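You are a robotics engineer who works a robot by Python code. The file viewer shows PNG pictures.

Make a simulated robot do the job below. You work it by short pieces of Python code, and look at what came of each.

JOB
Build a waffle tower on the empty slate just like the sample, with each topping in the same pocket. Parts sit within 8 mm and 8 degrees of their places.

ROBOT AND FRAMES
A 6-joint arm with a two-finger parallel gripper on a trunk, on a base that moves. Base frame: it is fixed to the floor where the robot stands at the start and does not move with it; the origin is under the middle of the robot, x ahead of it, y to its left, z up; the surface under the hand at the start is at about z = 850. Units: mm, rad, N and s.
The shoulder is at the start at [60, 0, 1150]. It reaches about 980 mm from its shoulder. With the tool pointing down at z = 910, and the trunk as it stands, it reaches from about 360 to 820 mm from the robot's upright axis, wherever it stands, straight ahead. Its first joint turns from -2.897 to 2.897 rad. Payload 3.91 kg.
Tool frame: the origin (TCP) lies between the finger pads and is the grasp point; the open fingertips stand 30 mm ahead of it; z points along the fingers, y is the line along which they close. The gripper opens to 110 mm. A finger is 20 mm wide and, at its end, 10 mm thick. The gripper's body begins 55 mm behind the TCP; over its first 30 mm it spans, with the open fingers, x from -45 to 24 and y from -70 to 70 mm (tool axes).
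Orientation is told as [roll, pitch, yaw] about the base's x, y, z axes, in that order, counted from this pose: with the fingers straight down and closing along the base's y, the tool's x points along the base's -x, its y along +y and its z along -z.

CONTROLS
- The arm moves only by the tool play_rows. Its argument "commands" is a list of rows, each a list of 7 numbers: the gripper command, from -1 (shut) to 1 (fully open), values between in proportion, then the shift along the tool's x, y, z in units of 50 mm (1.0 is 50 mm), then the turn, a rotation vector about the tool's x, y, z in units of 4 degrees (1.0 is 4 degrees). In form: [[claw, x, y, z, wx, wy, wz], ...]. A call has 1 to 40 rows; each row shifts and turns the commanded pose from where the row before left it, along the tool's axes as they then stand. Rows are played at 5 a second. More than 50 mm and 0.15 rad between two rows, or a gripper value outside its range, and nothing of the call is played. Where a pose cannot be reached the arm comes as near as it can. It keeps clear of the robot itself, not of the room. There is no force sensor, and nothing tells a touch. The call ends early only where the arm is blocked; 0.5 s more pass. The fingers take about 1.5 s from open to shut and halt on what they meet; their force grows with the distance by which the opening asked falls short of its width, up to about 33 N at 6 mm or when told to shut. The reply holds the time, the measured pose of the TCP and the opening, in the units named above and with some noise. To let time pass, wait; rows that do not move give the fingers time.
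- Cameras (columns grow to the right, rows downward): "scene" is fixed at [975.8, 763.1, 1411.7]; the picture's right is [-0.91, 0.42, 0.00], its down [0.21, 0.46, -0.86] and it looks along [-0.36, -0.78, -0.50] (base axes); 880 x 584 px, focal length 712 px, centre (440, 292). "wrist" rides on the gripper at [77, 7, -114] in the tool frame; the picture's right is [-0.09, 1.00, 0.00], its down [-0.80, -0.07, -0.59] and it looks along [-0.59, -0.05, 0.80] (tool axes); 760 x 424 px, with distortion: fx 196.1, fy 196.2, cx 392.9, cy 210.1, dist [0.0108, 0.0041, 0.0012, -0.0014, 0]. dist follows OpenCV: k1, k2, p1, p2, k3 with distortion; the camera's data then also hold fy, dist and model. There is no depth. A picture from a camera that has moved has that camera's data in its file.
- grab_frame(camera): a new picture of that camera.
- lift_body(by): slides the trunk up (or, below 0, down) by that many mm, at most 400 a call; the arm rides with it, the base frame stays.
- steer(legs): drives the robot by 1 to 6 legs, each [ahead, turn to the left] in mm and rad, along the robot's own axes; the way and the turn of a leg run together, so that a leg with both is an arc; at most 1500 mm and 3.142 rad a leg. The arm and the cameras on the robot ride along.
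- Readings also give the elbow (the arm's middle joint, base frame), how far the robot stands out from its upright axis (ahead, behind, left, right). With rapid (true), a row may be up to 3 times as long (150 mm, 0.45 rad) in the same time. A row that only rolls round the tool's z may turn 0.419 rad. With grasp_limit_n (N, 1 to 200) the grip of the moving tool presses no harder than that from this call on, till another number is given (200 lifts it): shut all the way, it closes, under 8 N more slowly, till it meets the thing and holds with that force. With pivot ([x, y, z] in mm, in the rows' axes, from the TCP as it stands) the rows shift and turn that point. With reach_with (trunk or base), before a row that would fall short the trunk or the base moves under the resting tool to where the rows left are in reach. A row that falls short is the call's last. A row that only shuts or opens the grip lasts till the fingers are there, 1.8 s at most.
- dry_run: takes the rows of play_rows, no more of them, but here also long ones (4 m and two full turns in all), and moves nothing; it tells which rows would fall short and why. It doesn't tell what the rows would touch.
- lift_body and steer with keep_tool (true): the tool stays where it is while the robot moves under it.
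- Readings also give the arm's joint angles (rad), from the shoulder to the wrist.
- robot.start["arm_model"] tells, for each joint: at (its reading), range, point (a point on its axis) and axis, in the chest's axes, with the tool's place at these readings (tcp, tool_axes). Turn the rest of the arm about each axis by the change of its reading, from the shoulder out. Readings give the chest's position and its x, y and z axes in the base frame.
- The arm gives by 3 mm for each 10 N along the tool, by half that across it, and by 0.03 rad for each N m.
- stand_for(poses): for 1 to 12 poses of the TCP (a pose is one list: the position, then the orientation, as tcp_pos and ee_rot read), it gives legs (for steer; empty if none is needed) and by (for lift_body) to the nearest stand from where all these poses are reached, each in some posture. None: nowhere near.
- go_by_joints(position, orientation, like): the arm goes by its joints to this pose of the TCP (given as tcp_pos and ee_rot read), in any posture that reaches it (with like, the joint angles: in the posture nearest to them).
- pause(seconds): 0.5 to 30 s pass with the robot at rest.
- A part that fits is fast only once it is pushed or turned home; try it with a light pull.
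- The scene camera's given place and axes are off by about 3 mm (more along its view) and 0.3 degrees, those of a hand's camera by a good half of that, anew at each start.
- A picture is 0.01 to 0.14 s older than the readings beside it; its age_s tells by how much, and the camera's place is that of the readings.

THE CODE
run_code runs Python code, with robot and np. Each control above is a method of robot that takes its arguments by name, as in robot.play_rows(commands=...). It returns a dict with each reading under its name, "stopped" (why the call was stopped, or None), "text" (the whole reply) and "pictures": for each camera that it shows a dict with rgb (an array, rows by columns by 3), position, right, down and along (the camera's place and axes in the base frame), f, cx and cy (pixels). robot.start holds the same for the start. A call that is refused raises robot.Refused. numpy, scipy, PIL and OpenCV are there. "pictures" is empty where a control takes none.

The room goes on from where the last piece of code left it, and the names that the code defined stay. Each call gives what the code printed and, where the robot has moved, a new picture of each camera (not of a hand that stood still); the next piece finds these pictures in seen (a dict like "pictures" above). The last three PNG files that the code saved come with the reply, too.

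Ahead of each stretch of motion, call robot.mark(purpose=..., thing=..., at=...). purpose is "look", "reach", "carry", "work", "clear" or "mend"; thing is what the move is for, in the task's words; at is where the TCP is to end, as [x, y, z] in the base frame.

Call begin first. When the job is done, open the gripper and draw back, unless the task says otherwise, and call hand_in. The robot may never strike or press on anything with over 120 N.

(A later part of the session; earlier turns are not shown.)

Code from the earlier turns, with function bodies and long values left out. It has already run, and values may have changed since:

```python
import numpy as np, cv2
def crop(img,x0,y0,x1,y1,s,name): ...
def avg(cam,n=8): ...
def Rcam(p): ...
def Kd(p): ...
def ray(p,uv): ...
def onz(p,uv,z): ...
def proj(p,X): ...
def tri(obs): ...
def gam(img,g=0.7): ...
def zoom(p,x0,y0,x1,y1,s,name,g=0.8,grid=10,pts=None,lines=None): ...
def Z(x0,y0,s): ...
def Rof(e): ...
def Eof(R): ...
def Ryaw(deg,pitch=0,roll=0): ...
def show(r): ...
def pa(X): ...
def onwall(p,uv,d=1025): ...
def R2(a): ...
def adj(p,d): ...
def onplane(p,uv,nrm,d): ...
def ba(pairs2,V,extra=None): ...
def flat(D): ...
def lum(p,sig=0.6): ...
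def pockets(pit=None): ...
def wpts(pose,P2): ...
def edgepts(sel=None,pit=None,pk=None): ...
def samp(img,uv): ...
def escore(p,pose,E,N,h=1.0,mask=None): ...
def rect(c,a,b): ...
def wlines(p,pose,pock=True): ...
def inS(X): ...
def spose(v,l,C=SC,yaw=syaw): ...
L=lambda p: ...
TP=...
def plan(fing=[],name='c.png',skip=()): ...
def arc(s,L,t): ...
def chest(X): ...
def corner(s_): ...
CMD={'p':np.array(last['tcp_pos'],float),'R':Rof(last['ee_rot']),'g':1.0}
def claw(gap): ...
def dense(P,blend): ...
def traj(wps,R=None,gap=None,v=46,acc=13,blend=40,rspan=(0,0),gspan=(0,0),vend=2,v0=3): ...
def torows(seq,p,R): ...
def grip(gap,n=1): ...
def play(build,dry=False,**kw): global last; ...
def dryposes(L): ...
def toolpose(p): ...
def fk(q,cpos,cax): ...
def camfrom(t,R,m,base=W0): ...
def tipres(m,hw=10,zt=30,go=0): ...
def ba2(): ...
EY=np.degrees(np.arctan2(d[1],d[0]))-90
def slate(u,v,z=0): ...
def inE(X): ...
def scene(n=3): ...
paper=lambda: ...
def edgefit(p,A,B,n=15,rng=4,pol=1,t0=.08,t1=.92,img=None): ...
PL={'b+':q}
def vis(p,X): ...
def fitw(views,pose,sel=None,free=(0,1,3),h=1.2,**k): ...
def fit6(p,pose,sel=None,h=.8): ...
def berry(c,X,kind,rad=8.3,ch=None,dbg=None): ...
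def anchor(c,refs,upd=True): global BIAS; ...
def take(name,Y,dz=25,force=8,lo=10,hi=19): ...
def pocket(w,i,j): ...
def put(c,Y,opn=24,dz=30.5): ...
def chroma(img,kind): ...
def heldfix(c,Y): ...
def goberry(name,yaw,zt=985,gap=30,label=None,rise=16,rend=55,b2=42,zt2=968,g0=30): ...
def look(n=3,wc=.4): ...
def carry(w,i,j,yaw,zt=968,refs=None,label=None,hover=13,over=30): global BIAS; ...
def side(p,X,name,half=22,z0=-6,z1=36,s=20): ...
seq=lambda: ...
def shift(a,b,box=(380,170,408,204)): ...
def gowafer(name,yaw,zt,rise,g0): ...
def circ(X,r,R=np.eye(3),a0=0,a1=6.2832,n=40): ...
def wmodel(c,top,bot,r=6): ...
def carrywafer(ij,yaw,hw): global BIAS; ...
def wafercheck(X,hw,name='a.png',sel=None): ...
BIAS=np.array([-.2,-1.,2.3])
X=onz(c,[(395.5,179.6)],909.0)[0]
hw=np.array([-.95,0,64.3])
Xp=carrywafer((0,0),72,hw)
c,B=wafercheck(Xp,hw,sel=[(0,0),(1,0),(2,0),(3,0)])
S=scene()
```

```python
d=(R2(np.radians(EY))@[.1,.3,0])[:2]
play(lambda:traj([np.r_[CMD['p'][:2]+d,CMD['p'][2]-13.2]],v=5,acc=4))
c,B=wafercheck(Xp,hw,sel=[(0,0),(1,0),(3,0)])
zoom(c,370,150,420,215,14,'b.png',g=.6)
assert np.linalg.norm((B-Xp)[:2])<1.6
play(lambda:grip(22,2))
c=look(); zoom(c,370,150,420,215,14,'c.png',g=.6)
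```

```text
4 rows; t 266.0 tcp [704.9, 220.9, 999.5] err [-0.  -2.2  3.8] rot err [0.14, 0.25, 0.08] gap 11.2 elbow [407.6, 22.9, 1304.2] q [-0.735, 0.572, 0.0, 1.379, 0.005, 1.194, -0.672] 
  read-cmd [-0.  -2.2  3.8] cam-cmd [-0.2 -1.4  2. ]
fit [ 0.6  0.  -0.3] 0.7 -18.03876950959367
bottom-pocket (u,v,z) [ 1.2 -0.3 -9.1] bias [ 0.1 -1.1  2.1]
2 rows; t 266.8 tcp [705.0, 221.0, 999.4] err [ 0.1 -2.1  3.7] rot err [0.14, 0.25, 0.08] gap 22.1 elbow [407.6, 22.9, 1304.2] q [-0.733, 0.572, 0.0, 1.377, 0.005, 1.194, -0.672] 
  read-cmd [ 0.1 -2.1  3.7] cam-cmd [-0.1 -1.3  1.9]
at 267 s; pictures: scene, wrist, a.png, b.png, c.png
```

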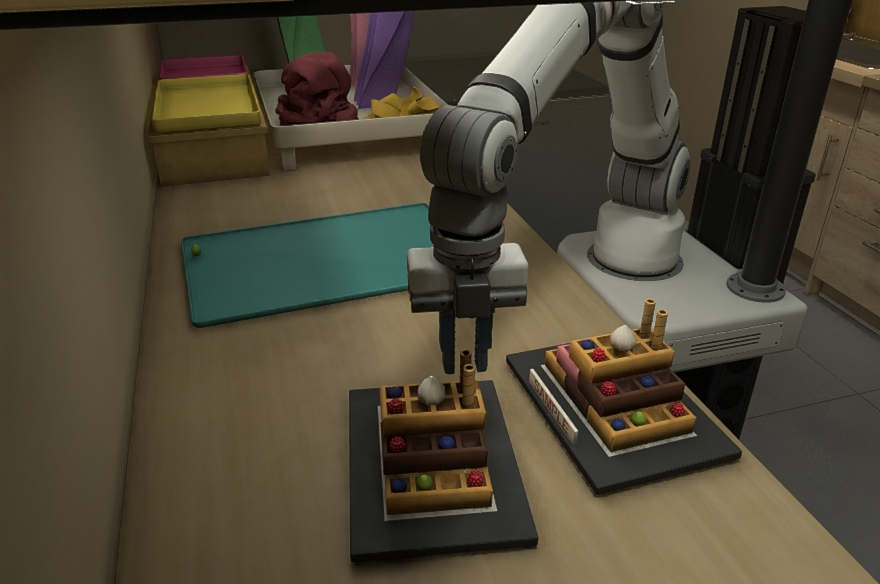

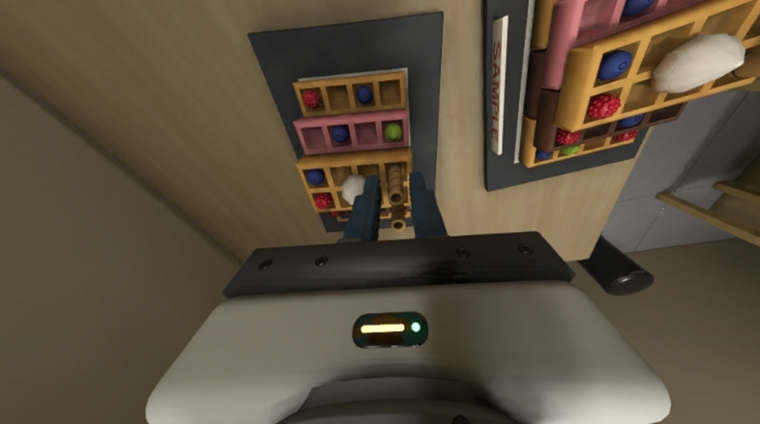

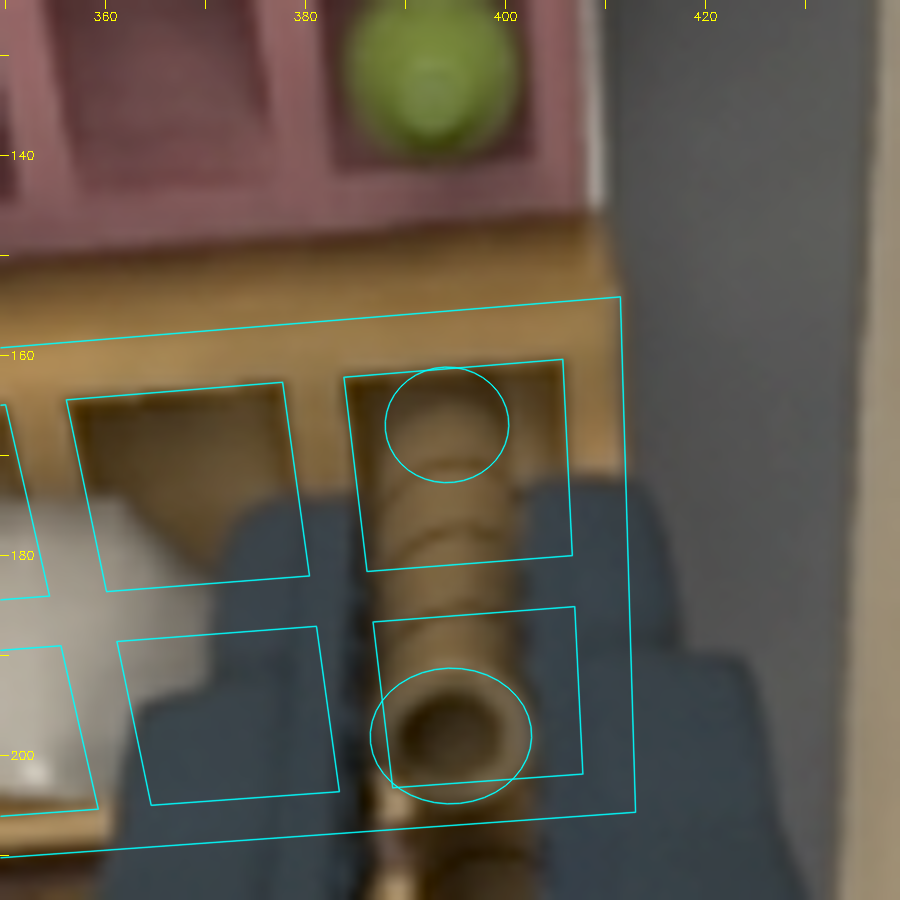

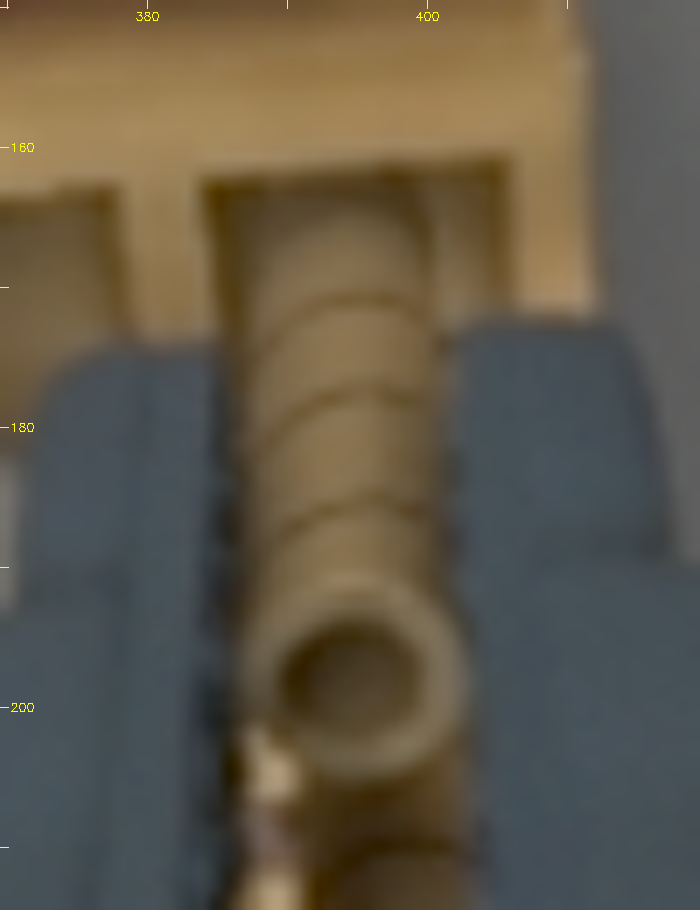

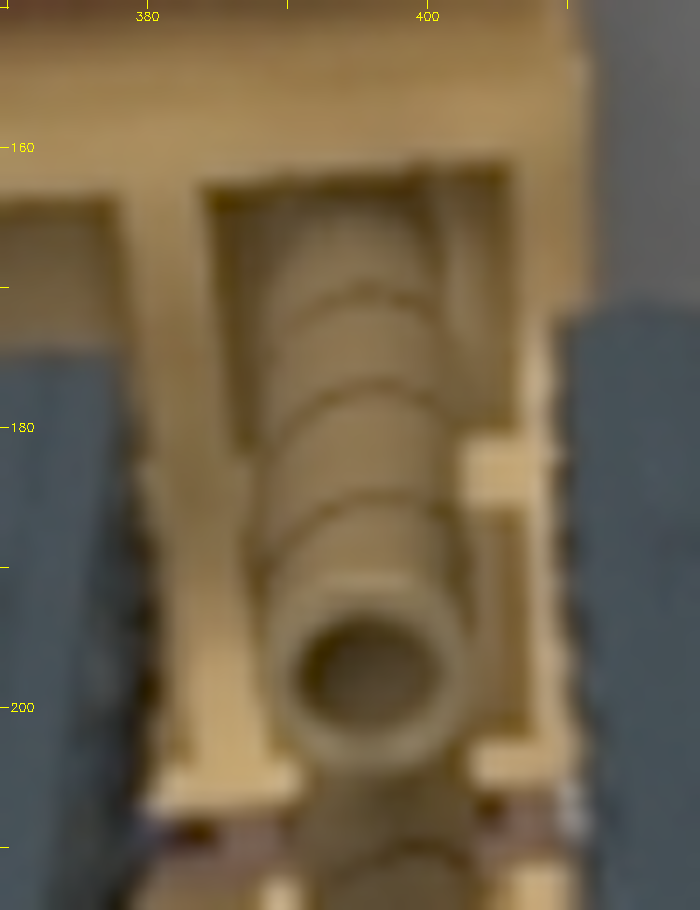

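```python
end=np.array([665,60,1062])
robot.mark(purpose='clear',thing='finished waffle tower',at=end.tolist())
play(lambda:traj([np.r_[CMD['p'][:2],1050],end],gap=110,blend=24,gspan=(45,0),v=32,acc=9),grasp_limit_n=200)
c=look(); S=scene(6)
zoom(S,340,285,750,565,3.6,'a.png',g=.75,grid=0)
zoom(c,300,150,620,300,4.5,'b.png',g=.7,grid=0)
for k,sel,nom in (('b+',[(1,1)],57),('m+',[(0,1),(2,1)],28.5),('t',[(1,1),(2,1),(1,0),(2,0),(0,0),(0,1),(3,1),(3,0)],0)):
    qq,s_=fitw([S],PL[k],sel=sel,free=(0,1) if k=='b+' else (0,1,3)); print(k,inE(qq[:3]),'nominal v',nom,'yaw off',round(qq[3]-EY,1),s_)
L=sum([wlines(S,np.r_[slate(0,v,z),EY],False) for v,z in((57,890.8),(28.5,916.9),(0,942.6))],[])
L+=[proj(S,circ(slate(-37.5,v,988),5.9)) for v in(-12.5,12.5)]
zoom(S,365,335,510,530,6,'c.png',g=.75,lines=L,pts=proj(S,[slate(0,0,970.5)]))
```

```text
12 rows; t 269.7 tcp [664.9, 58.1, 1065.2] err [-0.1 -1.9  3.2] rot err [0.07, 0.04, 0.08] gap 107.9 elbow [326.8, -66.5, 1365.3] q [-0.503, 0.251, 0.0, 1.688, 0.003, 1.203, -0.901] 
  read-cmd [-0.1 -1.9  3.2] cam-cmd [-0.9 -1.9  1.3]
b+ [[ 0.2 56.4]] nominal v 57 yaw off -0.5 0.49
m+ [[ 1.3 27.5]] nominal v 28.5 yaw off -0.4 0.56
t [[-0.7 -0.8]] nominal v 0 yaw off -0.4 0.61
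at 270 s; pictures: scene, wrist, a.png, b.png, c.png
```

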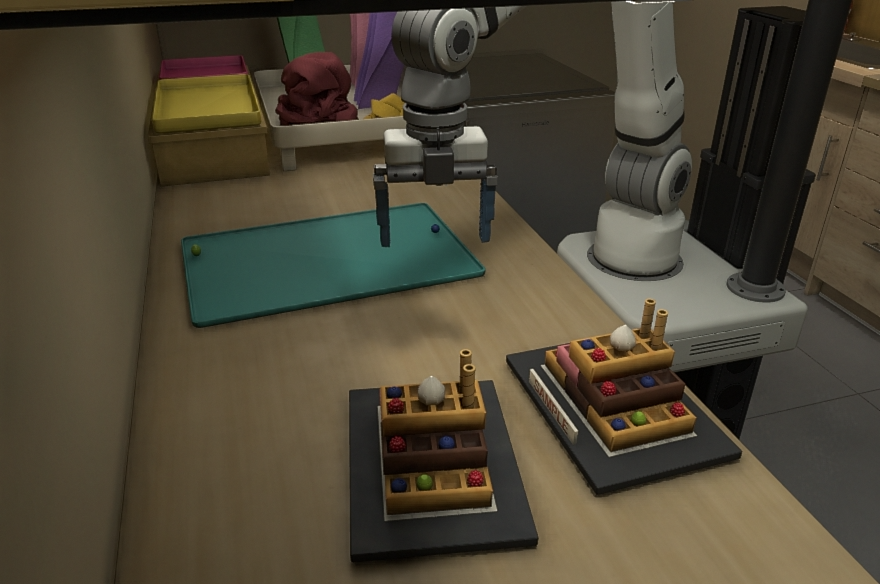

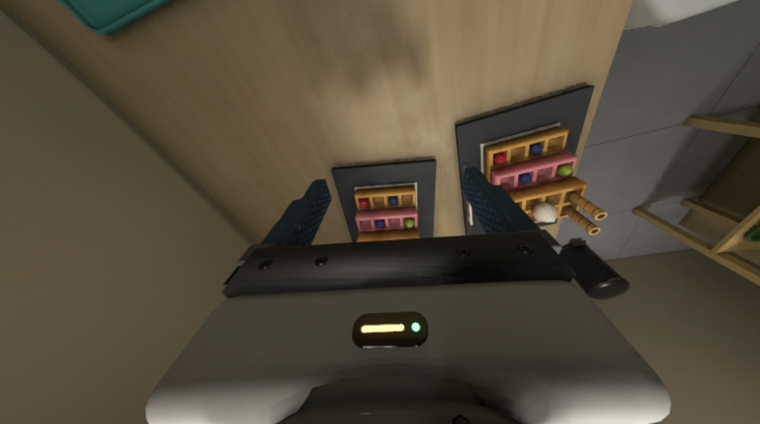

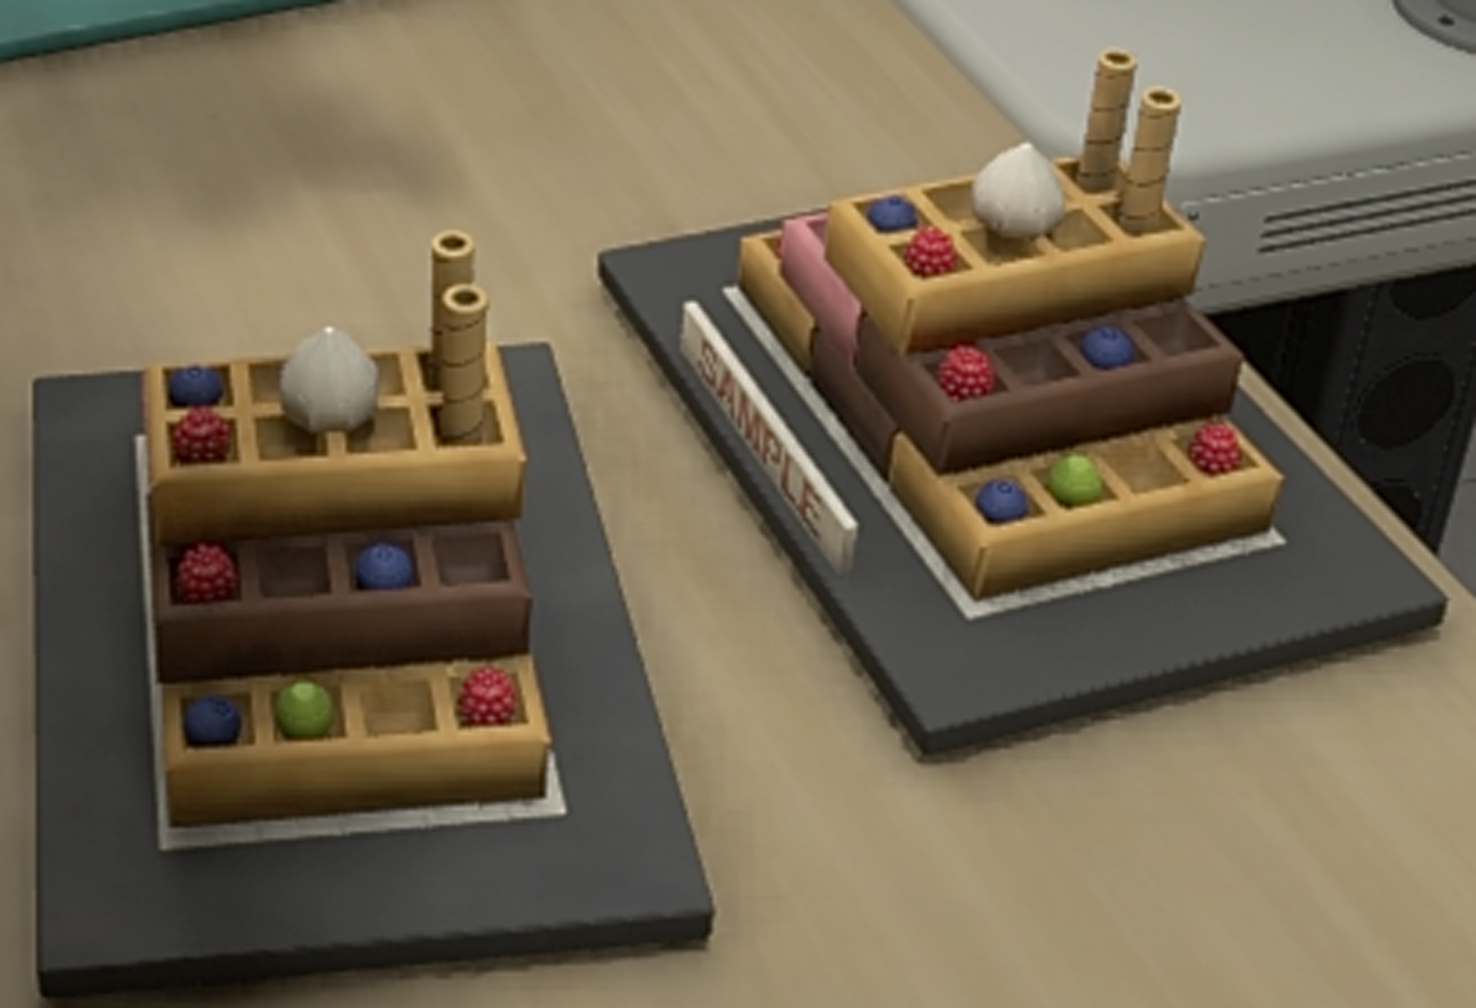

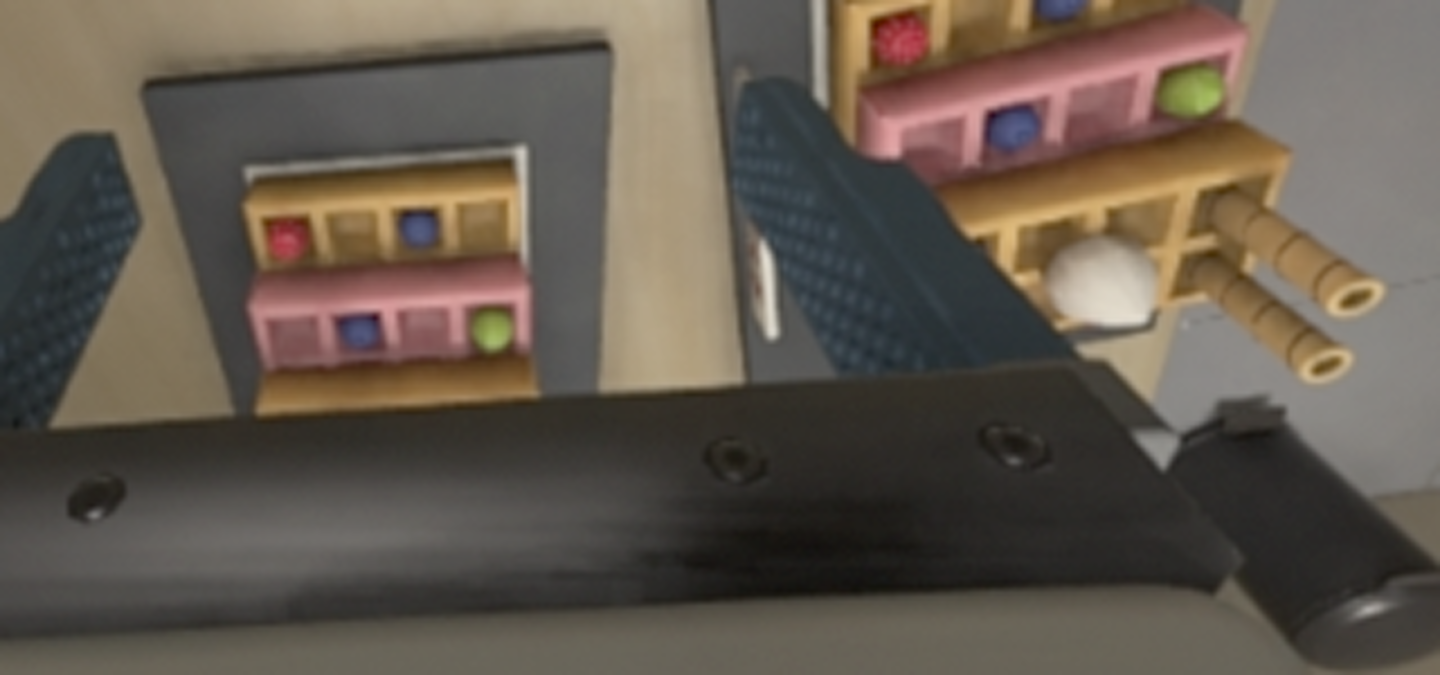

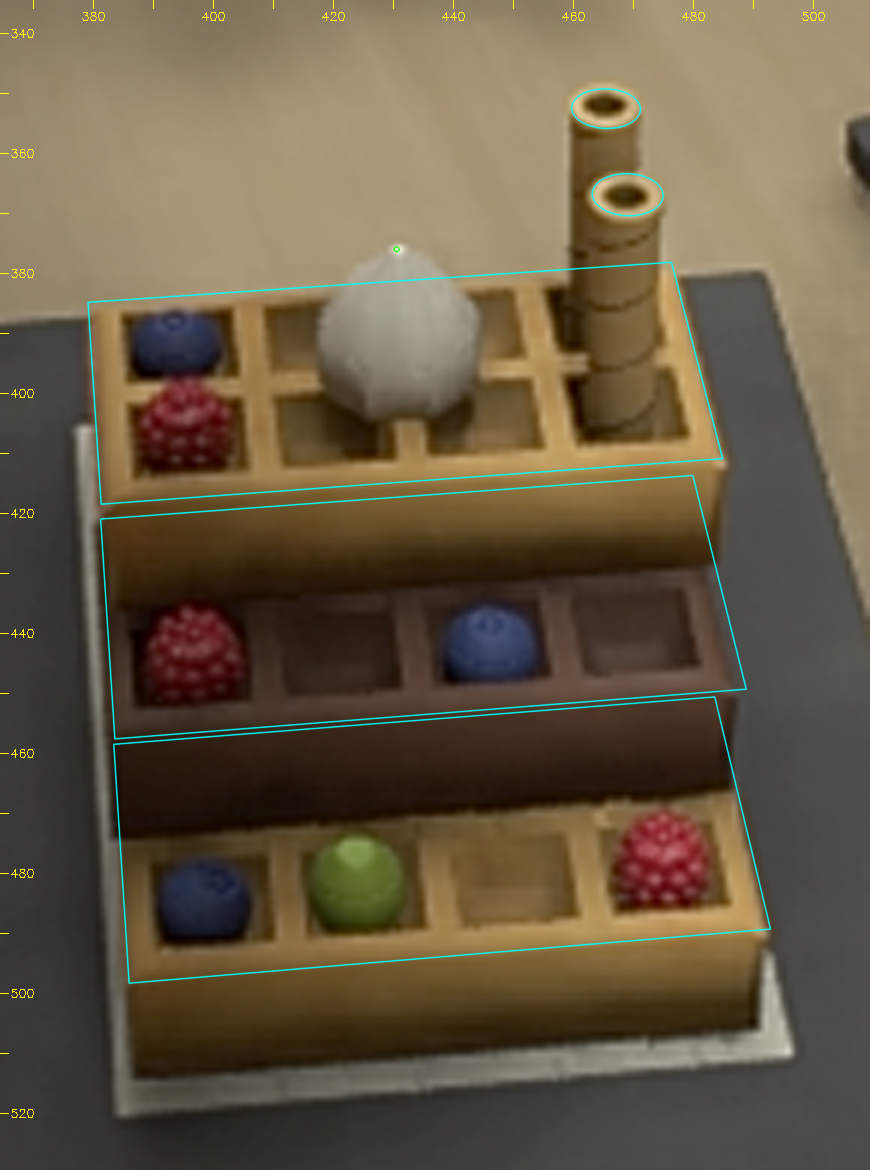

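Request:
hand_in()

```text
Handed in.
```

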